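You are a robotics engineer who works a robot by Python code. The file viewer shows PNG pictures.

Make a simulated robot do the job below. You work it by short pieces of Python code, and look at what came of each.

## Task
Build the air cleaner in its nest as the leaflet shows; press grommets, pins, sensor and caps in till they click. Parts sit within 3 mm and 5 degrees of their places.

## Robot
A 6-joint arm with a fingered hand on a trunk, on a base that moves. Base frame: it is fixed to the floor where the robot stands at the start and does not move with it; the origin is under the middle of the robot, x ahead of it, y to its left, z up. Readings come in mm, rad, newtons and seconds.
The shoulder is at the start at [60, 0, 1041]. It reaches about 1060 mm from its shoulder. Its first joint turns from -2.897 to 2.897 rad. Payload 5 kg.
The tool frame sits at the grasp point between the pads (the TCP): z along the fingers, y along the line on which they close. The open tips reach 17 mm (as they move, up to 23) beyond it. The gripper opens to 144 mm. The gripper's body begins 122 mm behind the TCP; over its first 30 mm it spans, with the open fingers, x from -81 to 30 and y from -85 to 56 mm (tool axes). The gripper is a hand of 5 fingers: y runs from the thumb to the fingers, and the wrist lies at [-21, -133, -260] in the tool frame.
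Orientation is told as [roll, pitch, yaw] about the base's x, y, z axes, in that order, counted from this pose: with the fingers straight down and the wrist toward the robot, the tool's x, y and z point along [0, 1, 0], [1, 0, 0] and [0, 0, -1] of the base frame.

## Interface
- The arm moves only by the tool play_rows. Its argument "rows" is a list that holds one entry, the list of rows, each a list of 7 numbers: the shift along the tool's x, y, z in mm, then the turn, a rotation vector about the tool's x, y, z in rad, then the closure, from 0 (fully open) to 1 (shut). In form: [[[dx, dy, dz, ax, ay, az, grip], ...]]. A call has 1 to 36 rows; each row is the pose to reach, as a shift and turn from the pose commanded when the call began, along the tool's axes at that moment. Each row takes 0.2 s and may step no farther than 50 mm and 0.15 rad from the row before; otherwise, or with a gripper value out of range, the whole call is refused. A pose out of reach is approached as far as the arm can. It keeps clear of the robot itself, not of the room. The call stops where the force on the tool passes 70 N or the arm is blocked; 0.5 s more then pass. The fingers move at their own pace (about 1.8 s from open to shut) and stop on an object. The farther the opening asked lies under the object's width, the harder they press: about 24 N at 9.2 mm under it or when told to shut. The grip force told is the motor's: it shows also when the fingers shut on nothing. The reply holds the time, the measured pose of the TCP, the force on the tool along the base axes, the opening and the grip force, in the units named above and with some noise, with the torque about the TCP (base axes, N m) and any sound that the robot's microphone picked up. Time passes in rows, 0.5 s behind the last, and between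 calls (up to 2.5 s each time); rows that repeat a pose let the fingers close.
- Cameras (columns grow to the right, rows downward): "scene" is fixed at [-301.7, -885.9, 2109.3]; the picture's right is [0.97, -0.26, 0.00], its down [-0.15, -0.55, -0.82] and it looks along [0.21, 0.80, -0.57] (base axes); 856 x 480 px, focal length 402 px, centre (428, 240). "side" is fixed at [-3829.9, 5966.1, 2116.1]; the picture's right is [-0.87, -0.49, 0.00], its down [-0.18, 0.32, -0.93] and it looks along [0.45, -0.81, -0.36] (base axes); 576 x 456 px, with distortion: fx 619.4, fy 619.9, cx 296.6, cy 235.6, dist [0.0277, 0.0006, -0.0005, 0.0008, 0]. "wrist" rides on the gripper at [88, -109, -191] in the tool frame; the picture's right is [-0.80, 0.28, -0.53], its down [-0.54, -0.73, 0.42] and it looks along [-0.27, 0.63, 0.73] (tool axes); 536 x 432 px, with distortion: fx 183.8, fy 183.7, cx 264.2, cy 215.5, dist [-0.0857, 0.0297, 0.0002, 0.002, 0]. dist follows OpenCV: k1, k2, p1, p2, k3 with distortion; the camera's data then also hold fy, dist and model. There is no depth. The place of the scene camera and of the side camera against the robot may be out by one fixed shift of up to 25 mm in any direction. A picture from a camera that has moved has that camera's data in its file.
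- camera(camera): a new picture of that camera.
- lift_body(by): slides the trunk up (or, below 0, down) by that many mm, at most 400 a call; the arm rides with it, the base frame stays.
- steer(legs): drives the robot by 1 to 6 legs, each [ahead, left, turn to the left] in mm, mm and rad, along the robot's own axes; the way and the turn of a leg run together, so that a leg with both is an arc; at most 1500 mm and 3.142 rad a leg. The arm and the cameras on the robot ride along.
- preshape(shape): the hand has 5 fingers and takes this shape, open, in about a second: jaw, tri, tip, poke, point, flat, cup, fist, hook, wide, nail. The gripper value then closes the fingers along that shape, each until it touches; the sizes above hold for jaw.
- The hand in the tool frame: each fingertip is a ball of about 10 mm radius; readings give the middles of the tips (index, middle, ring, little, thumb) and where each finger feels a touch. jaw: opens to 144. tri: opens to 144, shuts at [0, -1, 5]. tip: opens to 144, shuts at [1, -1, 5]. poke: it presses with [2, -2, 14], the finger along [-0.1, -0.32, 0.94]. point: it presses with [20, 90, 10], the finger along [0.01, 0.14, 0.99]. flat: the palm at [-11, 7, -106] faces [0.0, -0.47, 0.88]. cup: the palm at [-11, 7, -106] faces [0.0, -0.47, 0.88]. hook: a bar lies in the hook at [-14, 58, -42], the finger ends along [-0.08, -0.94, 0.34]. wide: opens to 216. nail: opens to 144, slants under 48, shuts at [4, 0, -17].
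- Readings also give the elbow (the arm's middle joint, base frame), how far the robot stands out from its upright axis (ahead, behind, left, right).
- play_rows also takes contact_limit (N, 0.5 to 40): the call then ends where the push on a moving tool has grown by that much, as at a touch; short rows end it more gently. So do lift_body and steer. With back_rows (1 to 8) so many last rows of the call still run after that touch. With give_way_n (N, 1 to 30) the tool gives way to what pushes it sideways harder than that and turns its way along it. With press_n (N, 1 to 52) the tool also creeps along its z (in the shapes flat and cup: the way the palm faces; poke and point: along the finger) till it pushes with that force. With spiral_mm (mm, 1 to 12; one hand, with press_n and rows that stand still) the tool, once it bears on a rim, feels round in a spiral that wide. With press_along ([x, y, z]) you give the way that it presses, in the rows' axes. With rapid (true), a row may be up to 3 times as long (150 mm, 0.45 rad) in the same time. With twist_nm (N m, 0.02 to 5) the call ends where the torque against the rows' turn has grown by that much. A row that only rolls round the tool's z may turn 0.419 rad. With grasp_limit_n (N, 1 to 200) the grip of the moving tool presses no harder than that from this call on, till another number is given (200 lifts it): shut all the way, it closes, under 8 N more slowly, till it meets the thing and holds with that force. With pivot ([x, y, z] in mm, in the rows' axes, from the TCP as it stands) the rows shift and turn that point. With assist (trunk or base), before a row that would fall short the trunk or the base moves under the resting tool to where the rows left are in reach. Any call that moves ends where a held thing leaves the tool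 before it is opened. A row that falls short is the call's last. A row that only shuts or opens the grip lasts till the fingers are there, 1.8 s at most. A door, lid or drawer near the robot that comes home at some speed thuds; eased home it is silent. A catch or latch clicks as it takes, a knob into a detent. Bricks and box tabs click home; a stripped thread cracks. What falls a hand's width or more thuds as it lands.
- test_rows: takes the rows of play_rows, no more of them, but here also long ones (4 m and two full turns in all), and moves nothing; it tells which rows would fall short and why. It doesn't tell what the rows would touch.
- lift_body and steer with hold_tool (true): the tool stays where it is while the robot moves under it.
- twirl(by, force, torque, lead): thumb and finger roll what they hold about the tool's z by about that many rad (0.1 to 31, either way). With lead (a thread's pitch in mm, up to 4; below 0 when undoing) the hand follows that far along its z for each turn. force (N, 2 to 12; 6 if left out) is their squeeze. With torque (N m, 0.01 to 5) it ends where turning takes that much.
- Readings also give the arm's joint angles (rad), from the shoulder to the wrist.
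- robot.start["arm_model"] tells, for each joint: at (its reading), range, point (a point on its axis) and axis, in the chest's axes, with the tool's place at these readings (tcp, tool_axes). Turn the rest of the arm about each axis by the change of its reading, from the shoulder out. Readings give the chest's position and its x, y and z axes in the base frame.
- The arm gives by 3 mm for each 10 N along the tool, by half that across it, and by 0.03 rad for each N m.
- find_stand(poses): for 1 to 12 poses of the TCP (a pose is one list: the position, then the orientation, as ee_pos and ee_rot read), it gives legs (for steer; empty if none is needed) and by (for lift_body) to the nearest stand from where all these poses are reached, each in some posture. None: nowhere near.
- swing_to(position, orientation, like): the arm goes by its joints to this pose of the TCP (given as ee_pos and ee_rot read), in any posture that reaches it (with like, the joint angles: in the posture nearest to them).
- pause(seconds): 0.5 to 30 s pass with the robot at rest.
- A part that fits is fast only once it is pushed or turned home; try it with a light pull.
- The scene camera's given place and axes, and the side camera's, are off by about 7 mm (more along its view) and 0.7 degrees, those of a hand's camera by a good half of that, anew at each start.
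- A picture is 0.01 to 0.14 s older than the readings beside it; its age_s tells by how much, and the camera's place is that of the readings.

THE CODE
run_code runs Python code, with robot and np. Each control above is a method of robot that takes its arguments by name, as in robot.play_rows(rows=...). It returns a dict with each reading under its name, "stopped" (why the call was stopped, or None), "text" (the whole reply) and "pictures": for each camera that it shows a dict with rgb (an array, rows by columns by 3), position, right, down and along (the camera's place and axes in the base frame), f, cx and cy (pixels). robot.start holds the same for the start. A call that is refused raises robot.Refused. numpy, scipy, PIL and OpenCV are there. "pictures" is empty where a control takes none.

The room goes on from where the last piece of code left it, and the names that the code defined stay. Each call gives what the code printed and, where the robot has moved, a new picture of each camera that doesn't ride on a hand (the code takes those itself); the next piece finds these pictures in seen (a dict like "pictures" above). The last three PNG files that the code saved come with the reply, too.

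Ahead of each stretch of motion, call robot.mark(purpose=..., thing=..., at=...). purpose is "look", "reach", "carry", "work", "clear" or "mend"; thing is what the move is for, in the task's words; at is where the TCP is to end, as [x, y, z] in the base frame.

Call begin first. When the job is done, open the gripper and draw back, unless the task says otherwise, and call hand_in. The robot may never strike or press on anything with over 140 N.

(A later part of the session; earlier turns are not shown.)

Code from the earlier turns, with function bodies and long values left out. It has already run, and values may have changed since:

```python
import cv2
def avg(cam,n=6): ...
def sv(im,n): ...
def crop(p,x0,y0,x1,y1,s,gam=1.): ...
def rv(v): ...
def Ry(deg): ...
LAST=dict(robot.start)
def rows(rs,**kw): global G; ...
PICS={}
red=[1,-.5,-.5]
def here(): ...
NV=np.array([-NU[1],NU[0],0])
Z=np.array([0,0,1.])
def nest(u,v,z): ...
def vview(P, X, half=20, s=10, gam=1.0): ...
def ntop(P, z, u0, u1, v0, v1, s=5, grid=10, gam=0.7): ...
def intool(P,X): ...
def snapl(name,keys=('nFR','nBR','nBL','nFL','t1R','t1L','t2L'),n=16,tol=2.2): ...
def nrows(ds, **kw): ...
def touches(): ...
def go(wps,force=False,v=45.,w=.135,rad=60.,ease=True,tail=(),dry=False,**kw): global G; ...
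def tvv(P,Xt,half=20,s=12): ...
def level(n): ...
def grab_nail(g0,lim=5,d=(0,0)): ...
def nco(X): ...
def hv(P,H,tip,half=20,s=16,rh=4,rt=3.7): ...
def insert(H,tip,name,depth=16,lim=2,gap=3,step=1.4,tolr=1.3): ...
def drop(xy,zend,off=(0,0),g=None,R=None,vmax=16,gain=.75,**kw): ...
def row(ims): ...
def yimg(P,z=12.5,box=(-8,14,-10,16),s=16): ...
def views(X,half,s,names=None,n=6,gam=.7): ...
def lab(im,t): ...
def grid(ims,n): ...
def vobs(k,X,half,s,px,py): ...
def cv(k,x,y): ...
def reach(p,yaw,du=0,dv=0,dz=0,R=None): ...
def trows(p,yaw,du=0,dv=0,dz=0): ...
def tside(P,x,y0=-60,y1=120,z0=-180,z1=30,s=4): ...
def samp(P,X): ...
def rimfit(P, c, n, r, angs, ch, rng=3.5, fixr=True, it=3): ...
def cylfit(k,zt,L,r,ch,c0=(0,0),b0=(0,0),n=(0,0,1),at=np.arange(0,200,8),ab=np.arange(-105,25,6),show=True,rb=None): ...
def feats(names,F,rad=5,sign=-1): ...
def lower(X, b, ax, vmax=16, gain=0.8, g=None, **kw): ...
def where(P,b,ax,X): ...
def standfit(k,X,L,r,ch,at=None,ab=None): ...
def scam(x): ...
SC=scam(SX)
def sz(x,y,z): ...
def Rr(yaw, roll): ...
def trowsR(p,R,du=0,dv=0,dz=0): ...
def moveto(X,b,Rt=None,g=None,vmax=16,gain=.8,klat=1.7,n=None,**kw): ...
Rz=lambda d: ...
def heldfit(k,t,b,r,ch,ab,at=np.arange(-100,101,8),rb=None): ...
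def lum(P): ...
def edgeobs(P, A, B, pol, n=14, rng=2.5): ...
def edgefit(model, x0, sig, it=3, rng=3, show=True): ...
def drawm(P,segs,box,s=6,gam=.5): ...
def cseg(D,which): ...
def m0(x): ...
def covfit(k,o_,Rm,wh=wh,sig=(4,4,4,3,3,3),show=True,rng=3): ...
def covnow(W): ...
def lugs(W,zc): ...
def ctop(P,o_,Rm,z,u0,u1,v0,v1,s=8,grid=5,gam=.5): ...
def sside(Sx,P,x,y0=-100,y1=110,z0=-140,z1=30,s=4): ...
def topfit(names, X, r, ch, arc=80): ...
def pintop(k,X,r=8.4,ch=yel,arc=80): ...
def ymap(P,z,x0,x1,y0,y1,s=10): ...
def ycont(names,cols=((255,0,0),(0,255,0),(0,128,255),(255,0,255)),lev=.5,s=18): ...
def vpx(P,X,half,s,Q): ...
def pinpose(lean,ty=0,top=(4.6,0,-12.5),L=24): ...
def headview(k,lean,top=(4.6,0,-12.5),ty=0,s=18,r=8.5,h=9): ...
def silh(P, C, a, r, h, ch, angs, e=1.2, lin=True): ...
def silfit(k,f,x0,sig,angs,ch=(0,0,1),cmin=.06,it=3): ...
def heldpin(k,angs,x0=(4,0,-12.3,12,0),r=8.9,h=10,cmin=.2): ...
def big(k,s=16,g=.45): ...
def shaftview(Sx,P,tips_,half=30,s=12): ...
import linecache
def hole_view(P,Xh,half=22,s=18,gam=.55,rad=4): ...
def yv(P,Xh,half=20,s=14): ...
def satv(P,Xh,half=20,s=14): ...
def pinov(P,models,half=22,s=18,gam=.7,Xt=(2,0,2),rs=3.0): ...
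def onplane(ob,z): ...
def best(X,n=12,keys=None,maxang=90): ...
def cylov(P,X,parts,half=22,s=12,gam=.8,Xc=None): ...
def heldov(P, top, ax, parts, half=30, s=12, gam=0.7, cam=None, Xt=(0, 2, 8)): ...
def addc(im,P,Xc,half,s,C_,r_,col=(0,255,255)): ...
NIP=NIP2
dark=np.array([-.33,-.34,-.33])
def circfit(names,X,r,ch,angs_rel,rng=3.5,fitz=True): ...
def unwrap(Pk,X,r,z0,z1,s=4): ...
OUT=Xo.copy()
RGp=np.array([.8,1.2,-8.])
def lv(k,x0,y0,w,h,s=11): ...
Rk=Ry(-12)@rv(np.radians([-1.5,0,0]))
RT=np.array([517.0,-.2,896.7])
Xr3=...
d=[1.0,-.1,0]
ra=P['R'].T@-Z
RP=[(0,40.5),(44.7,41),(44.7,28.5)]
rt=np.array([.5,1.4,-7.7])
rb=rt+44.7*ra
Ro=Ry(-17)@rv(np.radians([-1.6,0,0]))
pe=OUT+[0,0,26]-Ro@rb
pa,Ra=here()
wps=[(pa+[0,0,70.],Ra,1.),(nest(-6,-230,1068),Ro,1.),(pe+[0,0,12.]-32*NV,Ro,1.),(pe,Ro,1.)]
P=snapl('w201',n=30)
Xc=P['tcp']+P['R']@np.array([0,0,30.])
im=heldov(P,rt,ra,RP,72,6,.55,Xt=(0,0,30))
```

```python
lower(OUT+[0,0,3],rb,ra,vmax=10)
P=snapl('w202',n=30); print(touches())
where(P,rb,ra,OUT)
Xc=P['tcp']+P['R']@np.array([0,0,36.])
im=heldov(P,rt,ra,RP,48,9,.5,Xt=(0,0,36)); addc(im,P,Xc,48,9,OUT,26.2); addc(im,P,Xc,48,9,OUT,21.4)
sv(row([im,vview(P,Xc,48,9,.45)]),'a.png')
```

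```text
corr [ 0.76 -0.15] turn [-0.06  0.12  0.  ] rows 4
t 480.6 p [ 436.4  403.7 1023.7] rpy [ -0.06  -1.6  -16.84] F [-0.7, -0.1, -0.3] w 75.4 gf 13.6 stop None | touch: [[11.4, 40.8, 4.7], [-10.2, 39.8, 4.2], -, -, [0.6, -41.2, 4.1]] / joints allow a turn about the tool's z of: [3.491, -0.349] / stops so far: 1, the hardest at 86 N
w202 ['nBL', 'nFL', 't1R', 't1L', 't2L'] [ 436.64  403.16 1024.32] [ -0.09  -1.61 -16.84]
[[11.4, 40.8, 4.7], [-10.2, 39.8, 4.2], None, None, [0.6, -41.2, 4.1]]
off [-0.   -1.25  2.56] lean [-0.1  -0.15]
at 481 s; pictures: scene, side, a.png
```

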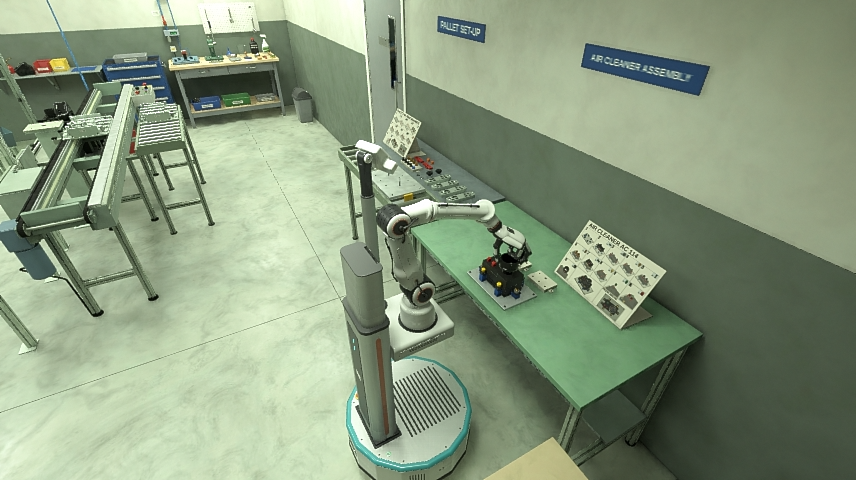

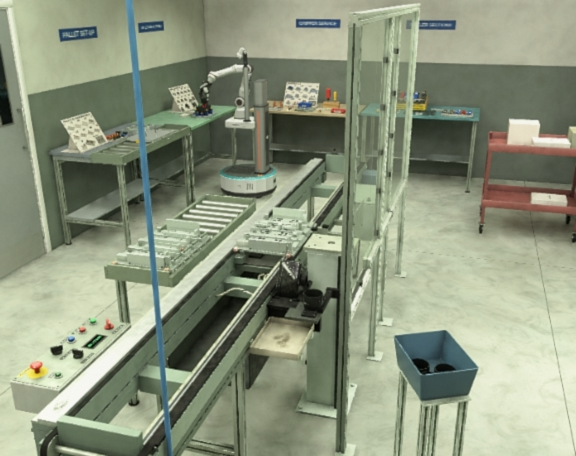

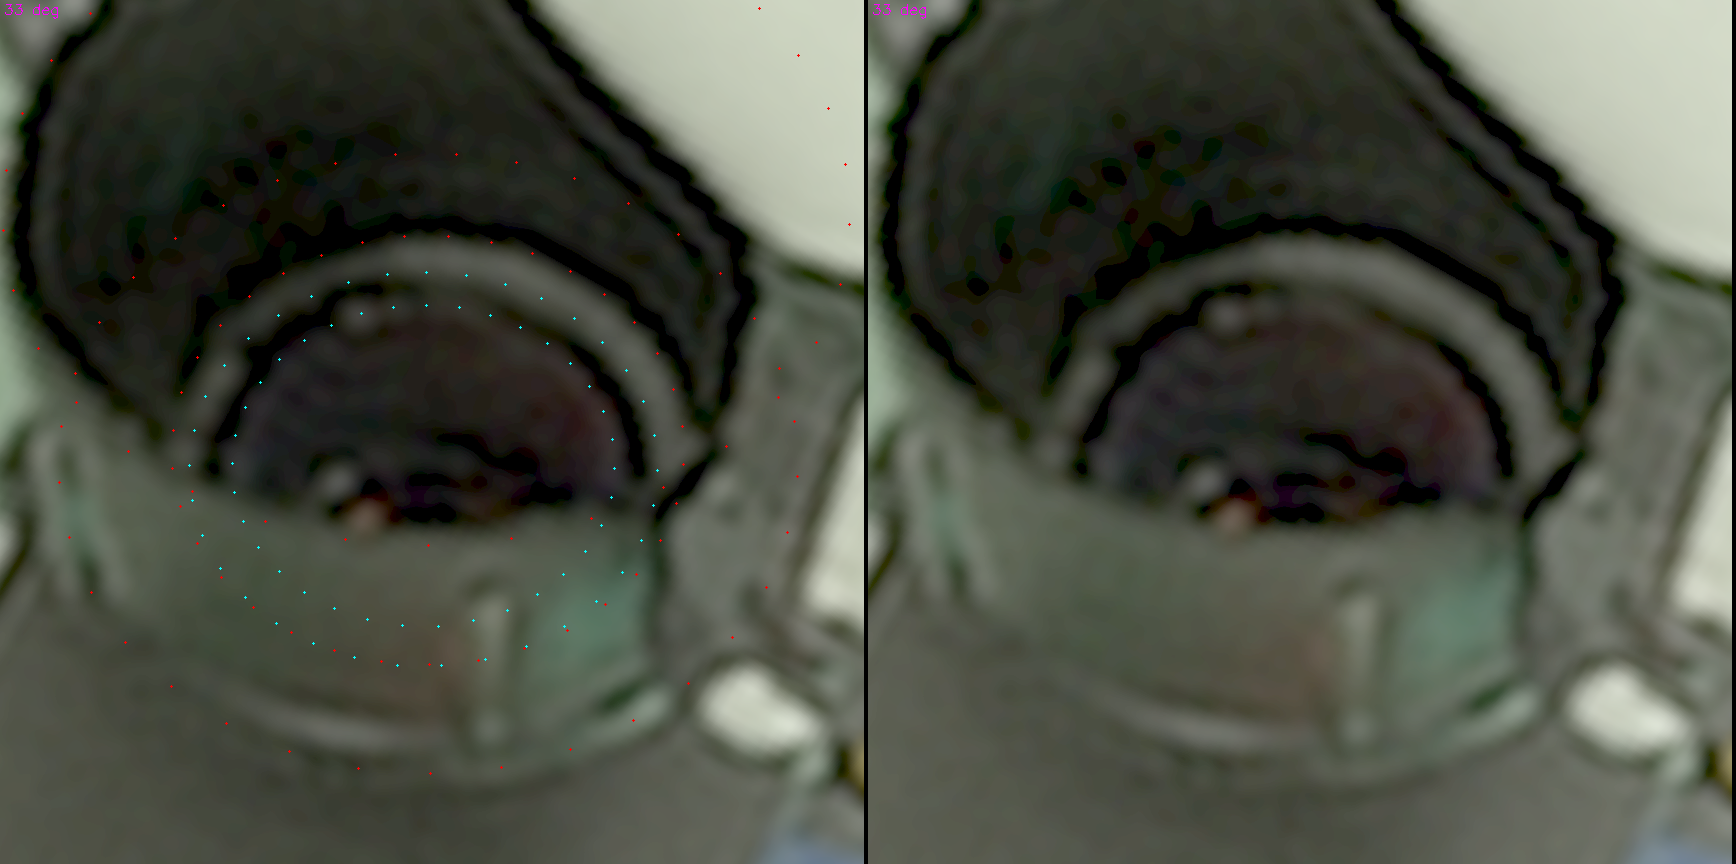

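```python
nrows([(0,.7,-1.5,1)]+[(0,.9,-d,1) for d in (3.5,6,9,13,17,21,24.5,27,29,30.5,32,33.5)],contact_limit=5)
P=snapl('w203',n=30); print(touches(),LAST['ft_torque'])
where(P,rb,ra,np.r_[OUT[:2],957])
Xc=P['tcp']+P['R']@np.array([0,0,20.])
im=heldov(P,rt,ra,RP,62,7,.5,Xt=(0,0,20)); addc(im,P,Xc,62,7,OUT,26.2); addc(im,P,Xc,62,7,OUT,21.4)
sv(row([im,vview(P,Xc,62,7,.45)]),'a.png')
```

```text
t 483.6 p [436.3 404.2 995.8] rpy [ -0.06  -1.72 -16.84] F [0.5, 0.8, 1.9] w 75.1 gf 13.9 stop stopped in row 13: the force on the tool changed by as much as was asked; the commanded pose now lies on the row's line, as far along as the tool got | touch: [[11.1, 40.2, 5.3], [-10.4, 39.9, 4.8], -, -, [0.4, -42.3, 4.6]] / joints allow a turn about the tool's z of: [3.491, -0.175] / stops so far: 1, the hardest at 86 N / stopped in row 13: the force on the tool changed by as much as was asked; the commanded pose now lies on the row's line, as far along as the tool got
w203 ['nFR', 'nBL', 'nFL', 't1R', 't1L', 't2L'] [436.09 403.8  995.9 ] [ -0.02  -1.7  -16.88]
[[11.1, 40.2, 5.3], [-10.4, 39.9, 4.8], None, None, [0.4, -42.3, 4.6]] [-0.02, -0.05, -0.03]
off [-0.33 -0.5   1.93] lean [ 0.01 -0.13]
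at 484 s; pictures: scene, side, a.png
```

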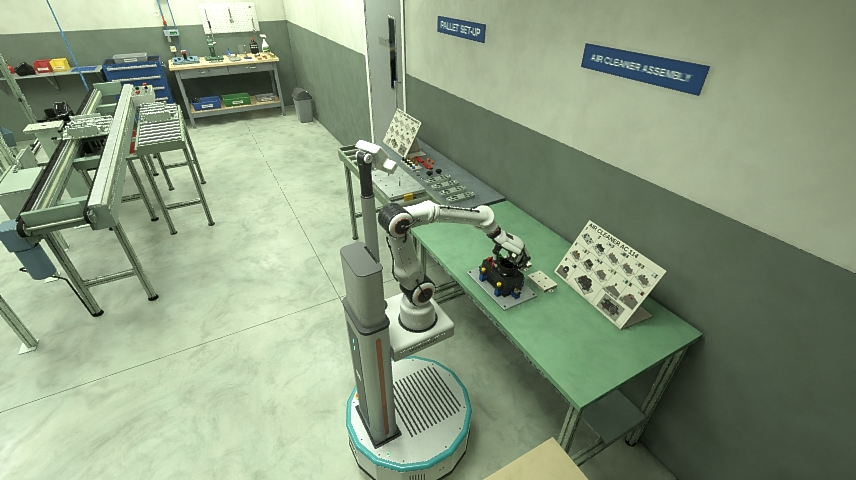

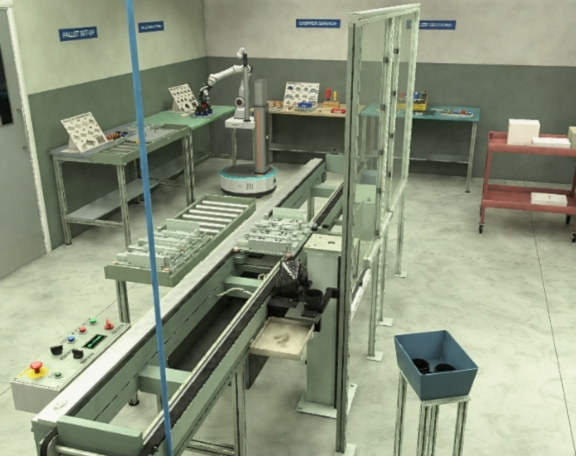

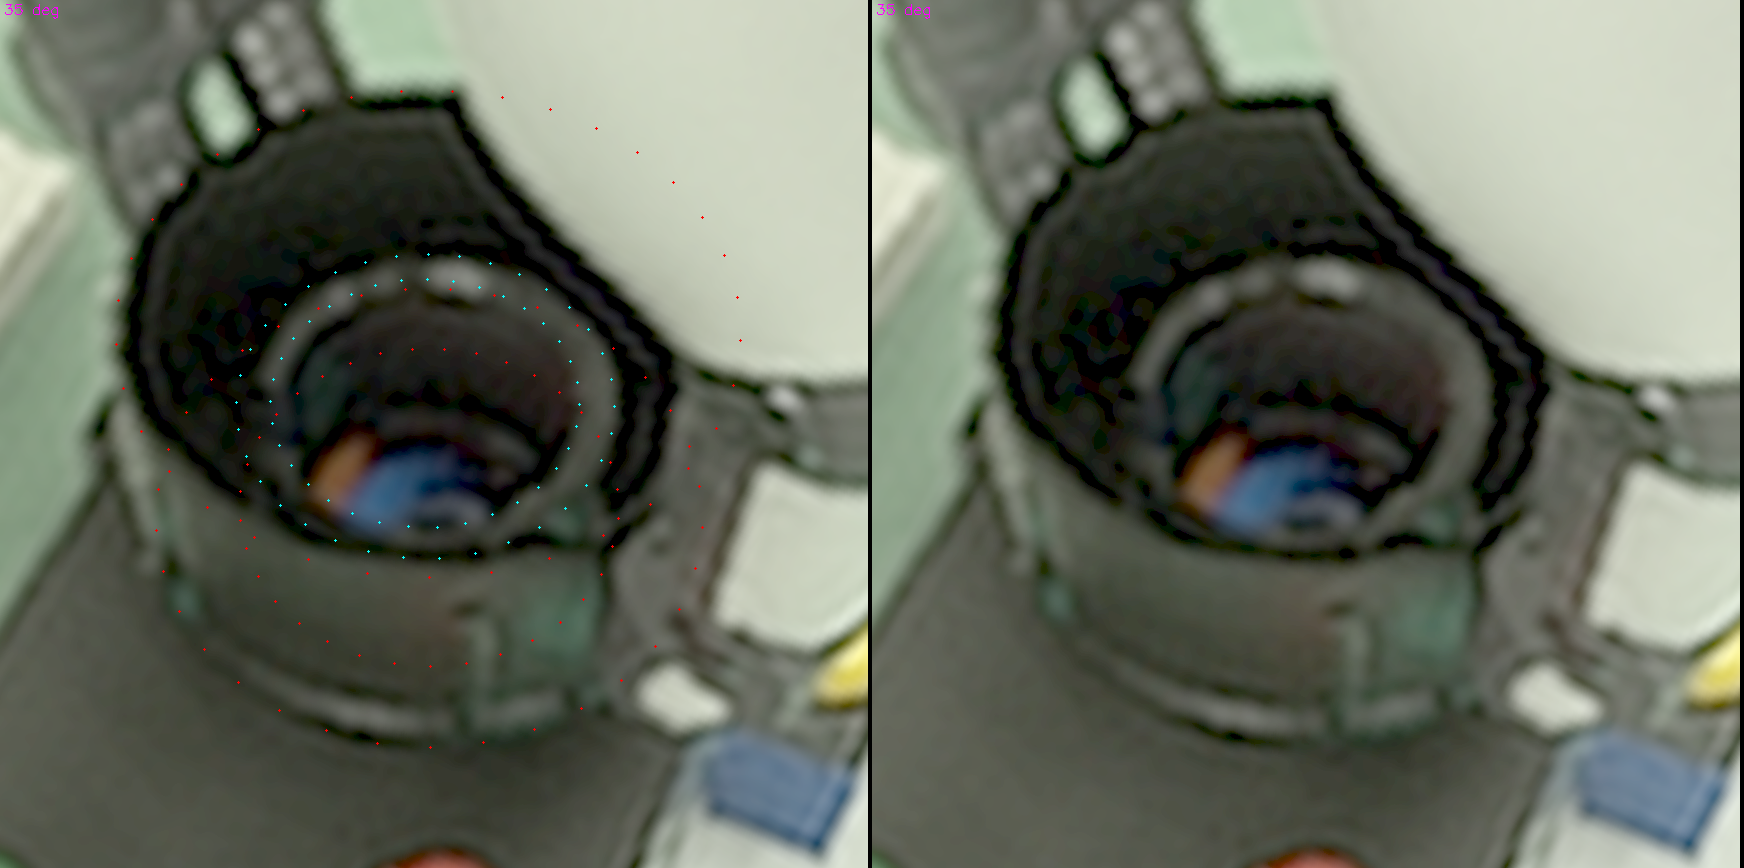

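```python
robot.mark(purpose='work',thing='ring',at=[float(x) for x in here()[0]-[0,0,1]])
nrows([(0,0,-d,1) for d in (1.5,3,4.5,6,7.5)],contact_limit=13)
P=snapl('w204',n=20); print(touches(),LAST['ft_torque'])
where(P,rb,ra,np.r_[OUT[:2],957])
im=heldov(P,rt,ra,RP,62,7,.5,Xt=(0,0,20))
sv(im,'a.png')
```

```text
t 484.8 p [436.5 403.1 995.1] rpy [  0.    -1.89 -16.9 ] F [-2.2, -3.3, 13.5] w 75.2 gf 13.7 stop None | touch: [[10.8, 40.0, 6.1], [-10.4, 40.1, 4.9], -, -, [0.0, -42.3, 4.3]] / joints allow a turn about the tool's z of: [3.491, -0.175] / stops so far: 1, the hardest at 86 N
w204 ['nFR', 'nBL', 'nFL', 't1R', 't1L', 't2L'] [436.31 404.   994.68] [  0.06  -1.91 -16.89]
[[10.8, 40.0, 6.1], [-10.4, 40.1, 4.9], None, None, [0.0, -42.3, 4.3]] [0.01, 0.02, -0.05]
off [ 0.09 -0.37  0.72] lean [ 0.24 -0.17]
at 485 s; pictures: scene, side, a.png
```

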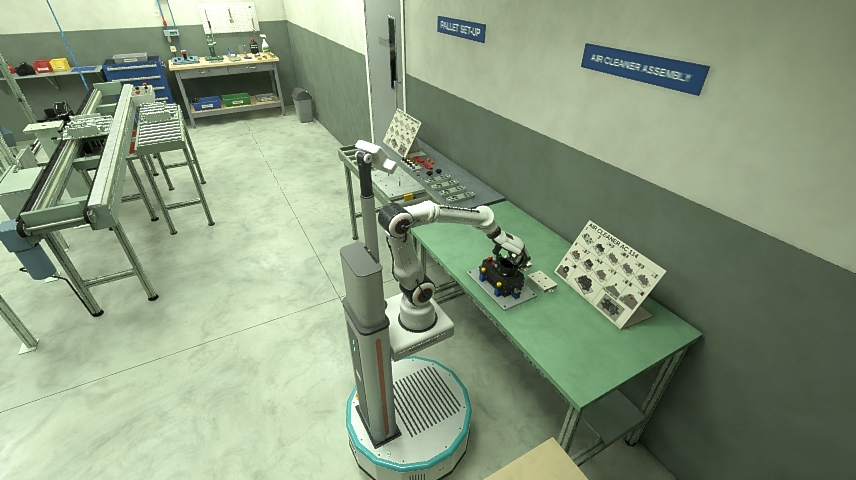

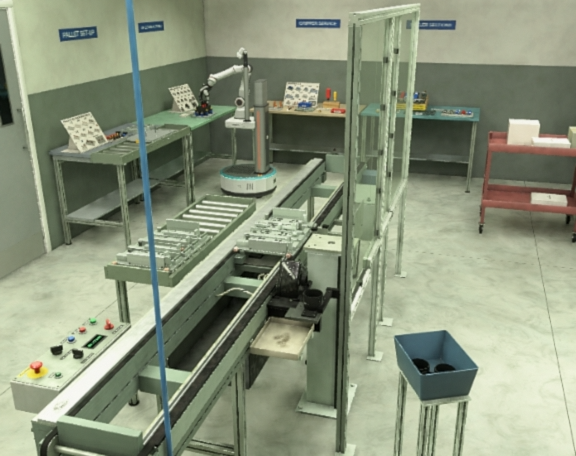

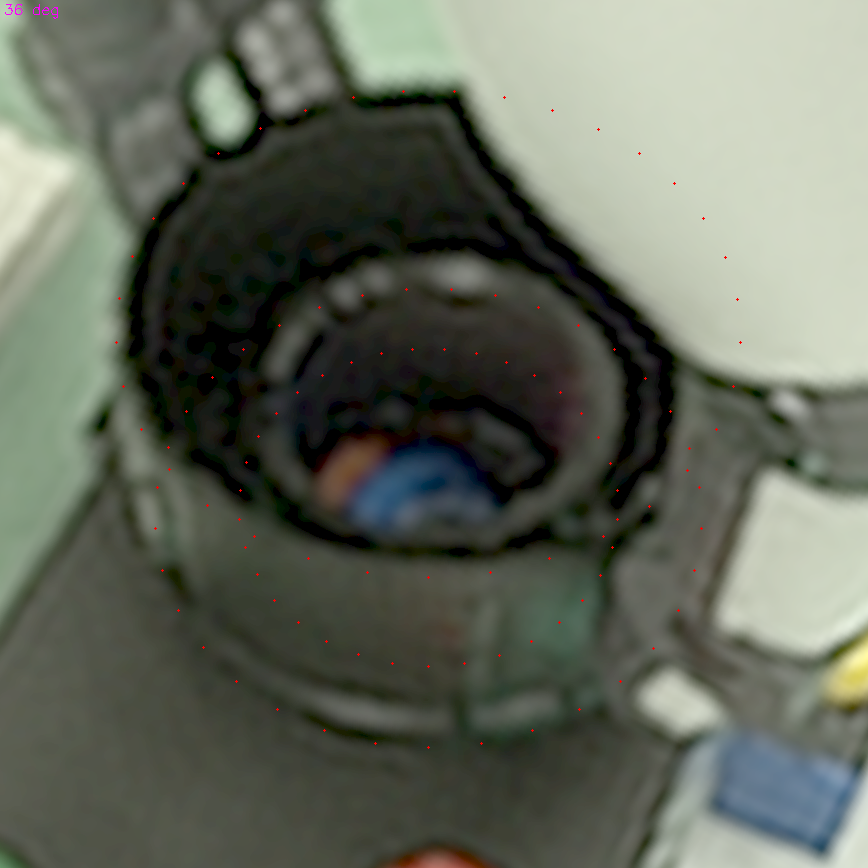

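```python
pa,Ra=here()
robot.mark(purpose='clear',thing='ring',at=[float(x) for x in pa+[0,0,130]-30*NV])
nrows([(0,0,3.5,.48),(0,0,6.5,.42),(0,0,7,.36),(0,0,14,.33),(0,0,34,.32),(0,-2,62,.28),(0,-10,92,.16),(0,-21,118,.04),(0,-30,137,0)])
P=snapl('w205',n=30)
Xr4,rr4=circfit(['w205'],np.r_[OUT[:2],1002.5],40.5,dark,180+np.arange(-60,61,5),fitz=False)
sv(crop(P,60,120,400,432,3.4,.6),'a.png')
Sx=dict(SC); Sx['rgb']=avg('scene',24)['rgb']
sv(row([cylov(P,OUT,[(957.5,41),(1002.5,40.5),(984.8,26.2)],62,6,.5),vview(Sx,nest(0,0,930),150,2.6,.6)]),'b.png')
```

```text
t 487.7 p [ 443.6  374.7 1122.9] rpy [  0.06  -1.72 -16.9 ] F [0.6, 0.7, 0.0] w 137.0 gf 0.0 stop None | joints allow a turn about the tool's z of: [1.92, -2.269] / stops so far: 1, the hardest at 86 N
w205 ['nBR', 'nBL', 'nFL', 't1R', 't1L', 't2L'] [ 443.29  374.14 1124.04] [  0.08  -1.74 -16.91]
[ 437.57  404.6  1002.5 ] [   0.32  -34.79 1002.5 ] 40.59 0.85 25
at 488 s; pictures: scene, side, a.png, b.png
```

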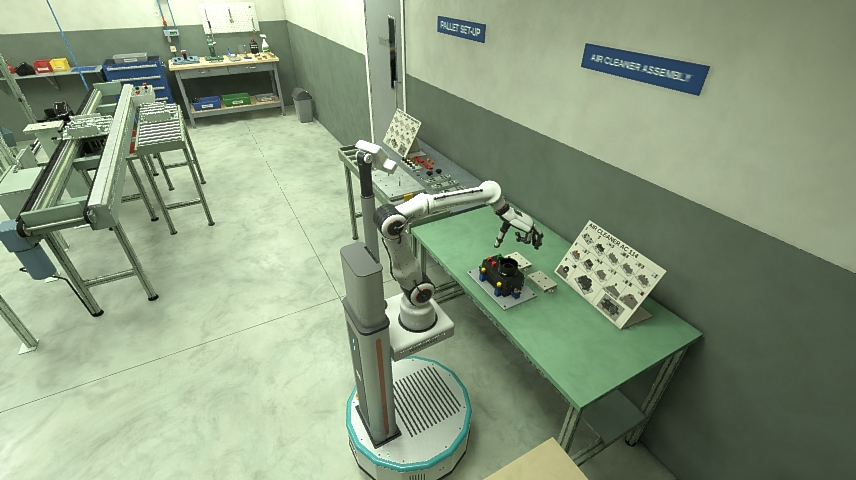

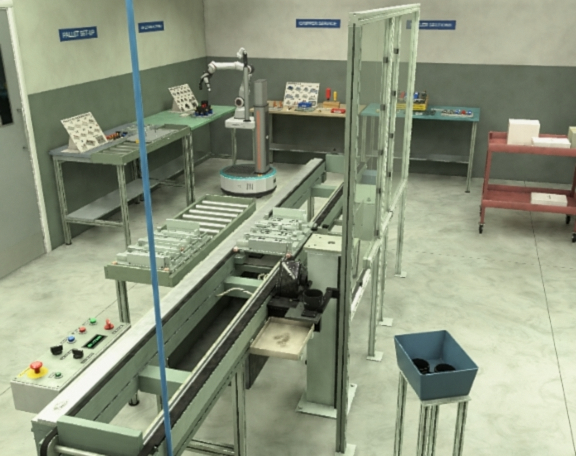

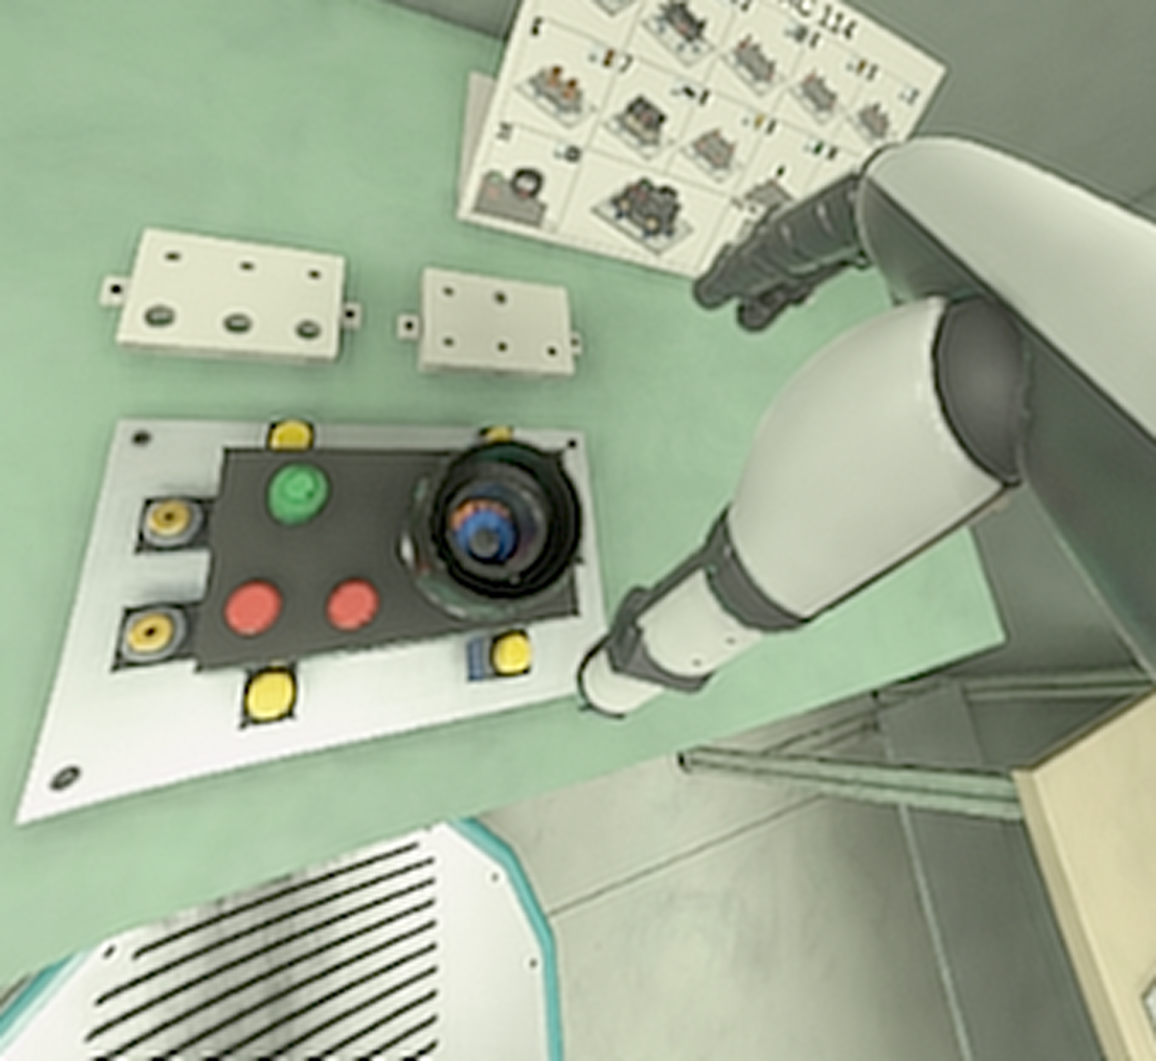

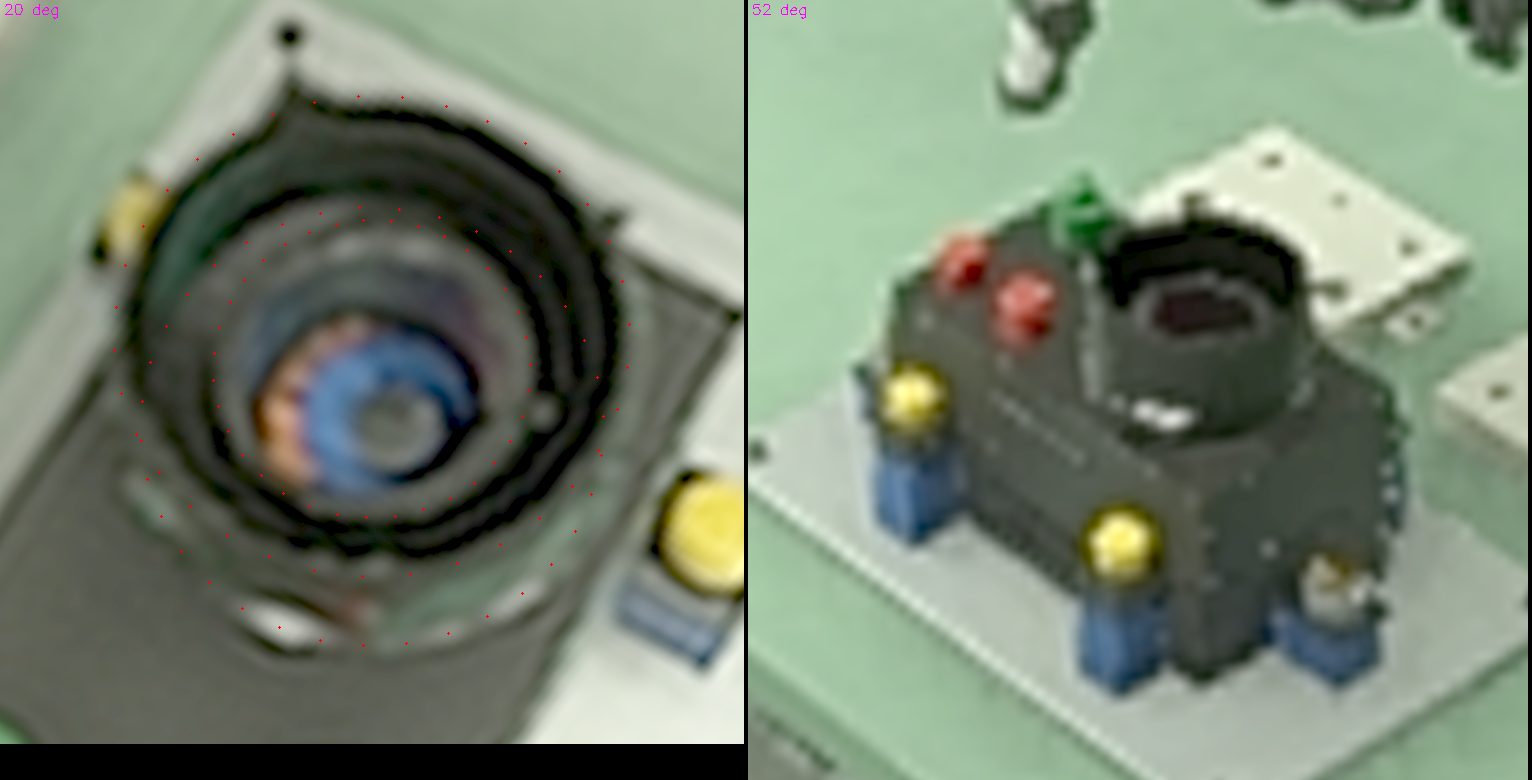

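```python
S_a=np.array(robot.start['pictures']['scene']['rgb']); S_b=Sx['rgb']
def cr(im): return cv2.resize(np.clip(np.array(im,float),0,255).astype(np.uint8)[180:430,400:720],None,fx=2.6,fy=2.6,interpolation=cv2.INTER_CUBIC)
sv(row([cr(S_a),cr(S_b)]),'a.png')
im=ntop(P,957.5,-95,95,-130,150,4,0,.6)
for nm,(X_,r_,ch_,z_) in {'capL':(NIP['L'],9.7,red,973.5),'capR':(NIP['R'],9.7,red,973.5)}.items():
    c_f=rimfit(P,np.r_[X_[:2],z_],Z,r_,np.arange(0,360,15),ch_,fixr=False); print(nm,nco(c_f[0])-nco(np.r_[X_[:2],z_]),c_f[1:])
sv(im,'b.png'); print(LAST['text'])
```

```text
capL [-1.01 -0.54  0.  ] (np.float64(9.52), 0.11)
capR [-0.7  -0.05  0.  ] (np.float64(9.72), 0.13)
time_s: 487.7
ee_pos: [443.6, 374.7, 1122.9]
ee_rot: [0.001, -0.03, -0.295]
wrist_force: [0.6, 0.7, 0.0]
ft_torque: [-0.02, 0.03, 0.02]
width: 137.0
gripper_force: 0.0
shape: tri
fingertips: [[11.6, 78.2, 6.5], [-12.0, 80.3, 6.0], [-35.0, -9.9, -79.5], [-51.3, -12.6, -88.4], [0.2, -81.7, 2.6]]
joint angles: [0.063, -0.4, 0.0, 2.026, -0.661, 1.089, 0.319]
elbow: [-104.2, 317.0, 1365.0]
joints allow a turn about the tool's z of: [1.92, -2.269]
trunk travel left (down, up): [-433.0, 157.0]
robot x, y, heading: [-61.1, 325.1, 0.246]
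stands out: [592.0, 319.0, 319.0, 319.0]
chest position: [-60.7, 323.7, 1023.9]
chest axes: [[0.9694, 0.2456, -0.0002], [-0.2456, 0.9694, -0.0003], [0.0002, 0.0004, 1.0]]
stops so far: 1, the hardest at 86 N
at 488 s; pictures: a.png, b.png
```

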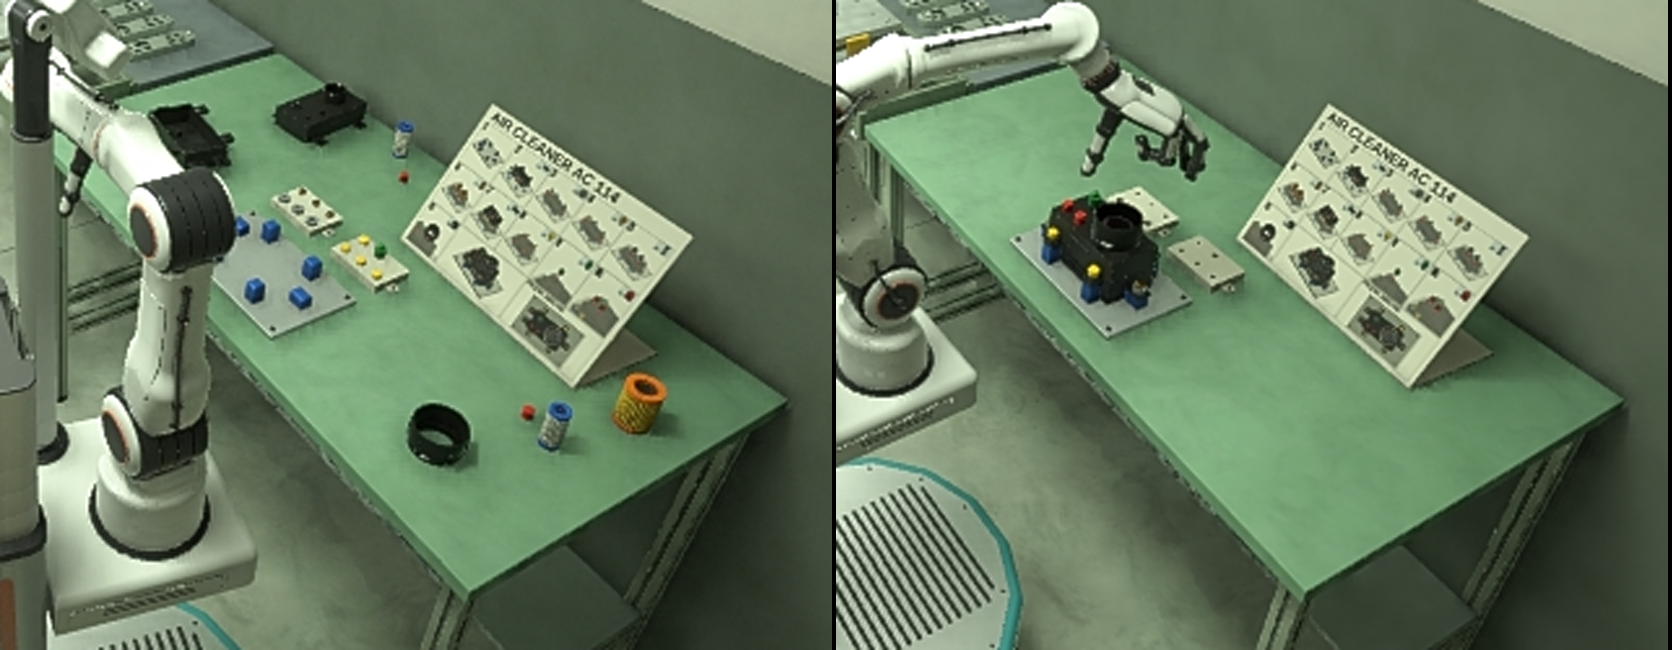

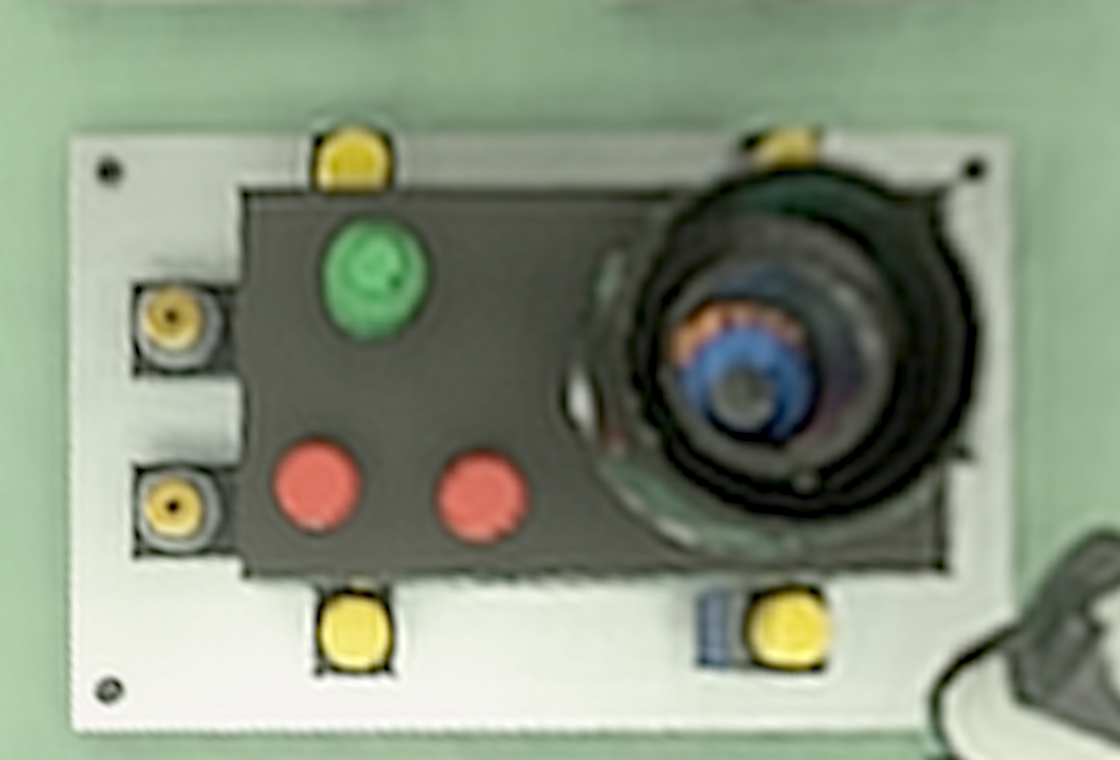

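```python
for k,Pk in PICS.items():
    s__=Pk.get('state') or {}
    h={a:b for a,b in s__.items() if 'hear' in a or 'sound' in a}
    if h: print(k,s__['time_s'],np.round(nco(np.array(s__['ee_pos']))),h)
import re as _re
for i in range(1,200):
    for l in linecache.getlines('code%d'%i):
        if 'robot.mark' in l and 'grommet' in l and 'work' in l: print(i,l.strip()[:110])
```

```text
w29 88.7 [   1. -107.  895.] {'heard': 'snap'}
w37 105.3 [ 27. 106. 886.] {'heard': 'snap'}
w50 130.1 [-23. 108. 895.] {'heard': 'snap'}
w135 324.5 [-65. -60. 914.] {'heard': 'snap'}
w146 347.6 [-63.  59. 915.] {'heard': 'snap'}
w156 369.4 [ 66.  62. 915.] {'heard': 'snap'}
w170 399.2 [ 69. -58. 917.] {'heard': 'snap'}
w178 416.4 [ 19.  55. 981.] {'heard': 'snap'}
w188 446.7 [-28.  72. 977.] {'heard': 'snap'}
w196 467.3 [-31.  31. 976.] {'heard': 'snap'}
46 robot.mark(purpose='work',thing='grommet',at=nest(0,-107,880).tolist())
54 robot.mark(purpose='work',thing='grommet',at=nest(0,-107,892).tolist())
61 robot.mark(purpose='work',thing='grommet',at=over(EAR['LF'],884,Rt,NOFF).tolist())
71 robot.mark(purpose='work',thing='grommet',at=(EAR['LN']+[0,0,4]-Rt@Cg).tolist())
at 488 s; pictures: none, as the robot has not moved
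```

Request:
hand_in()

```text
Handed in.
```

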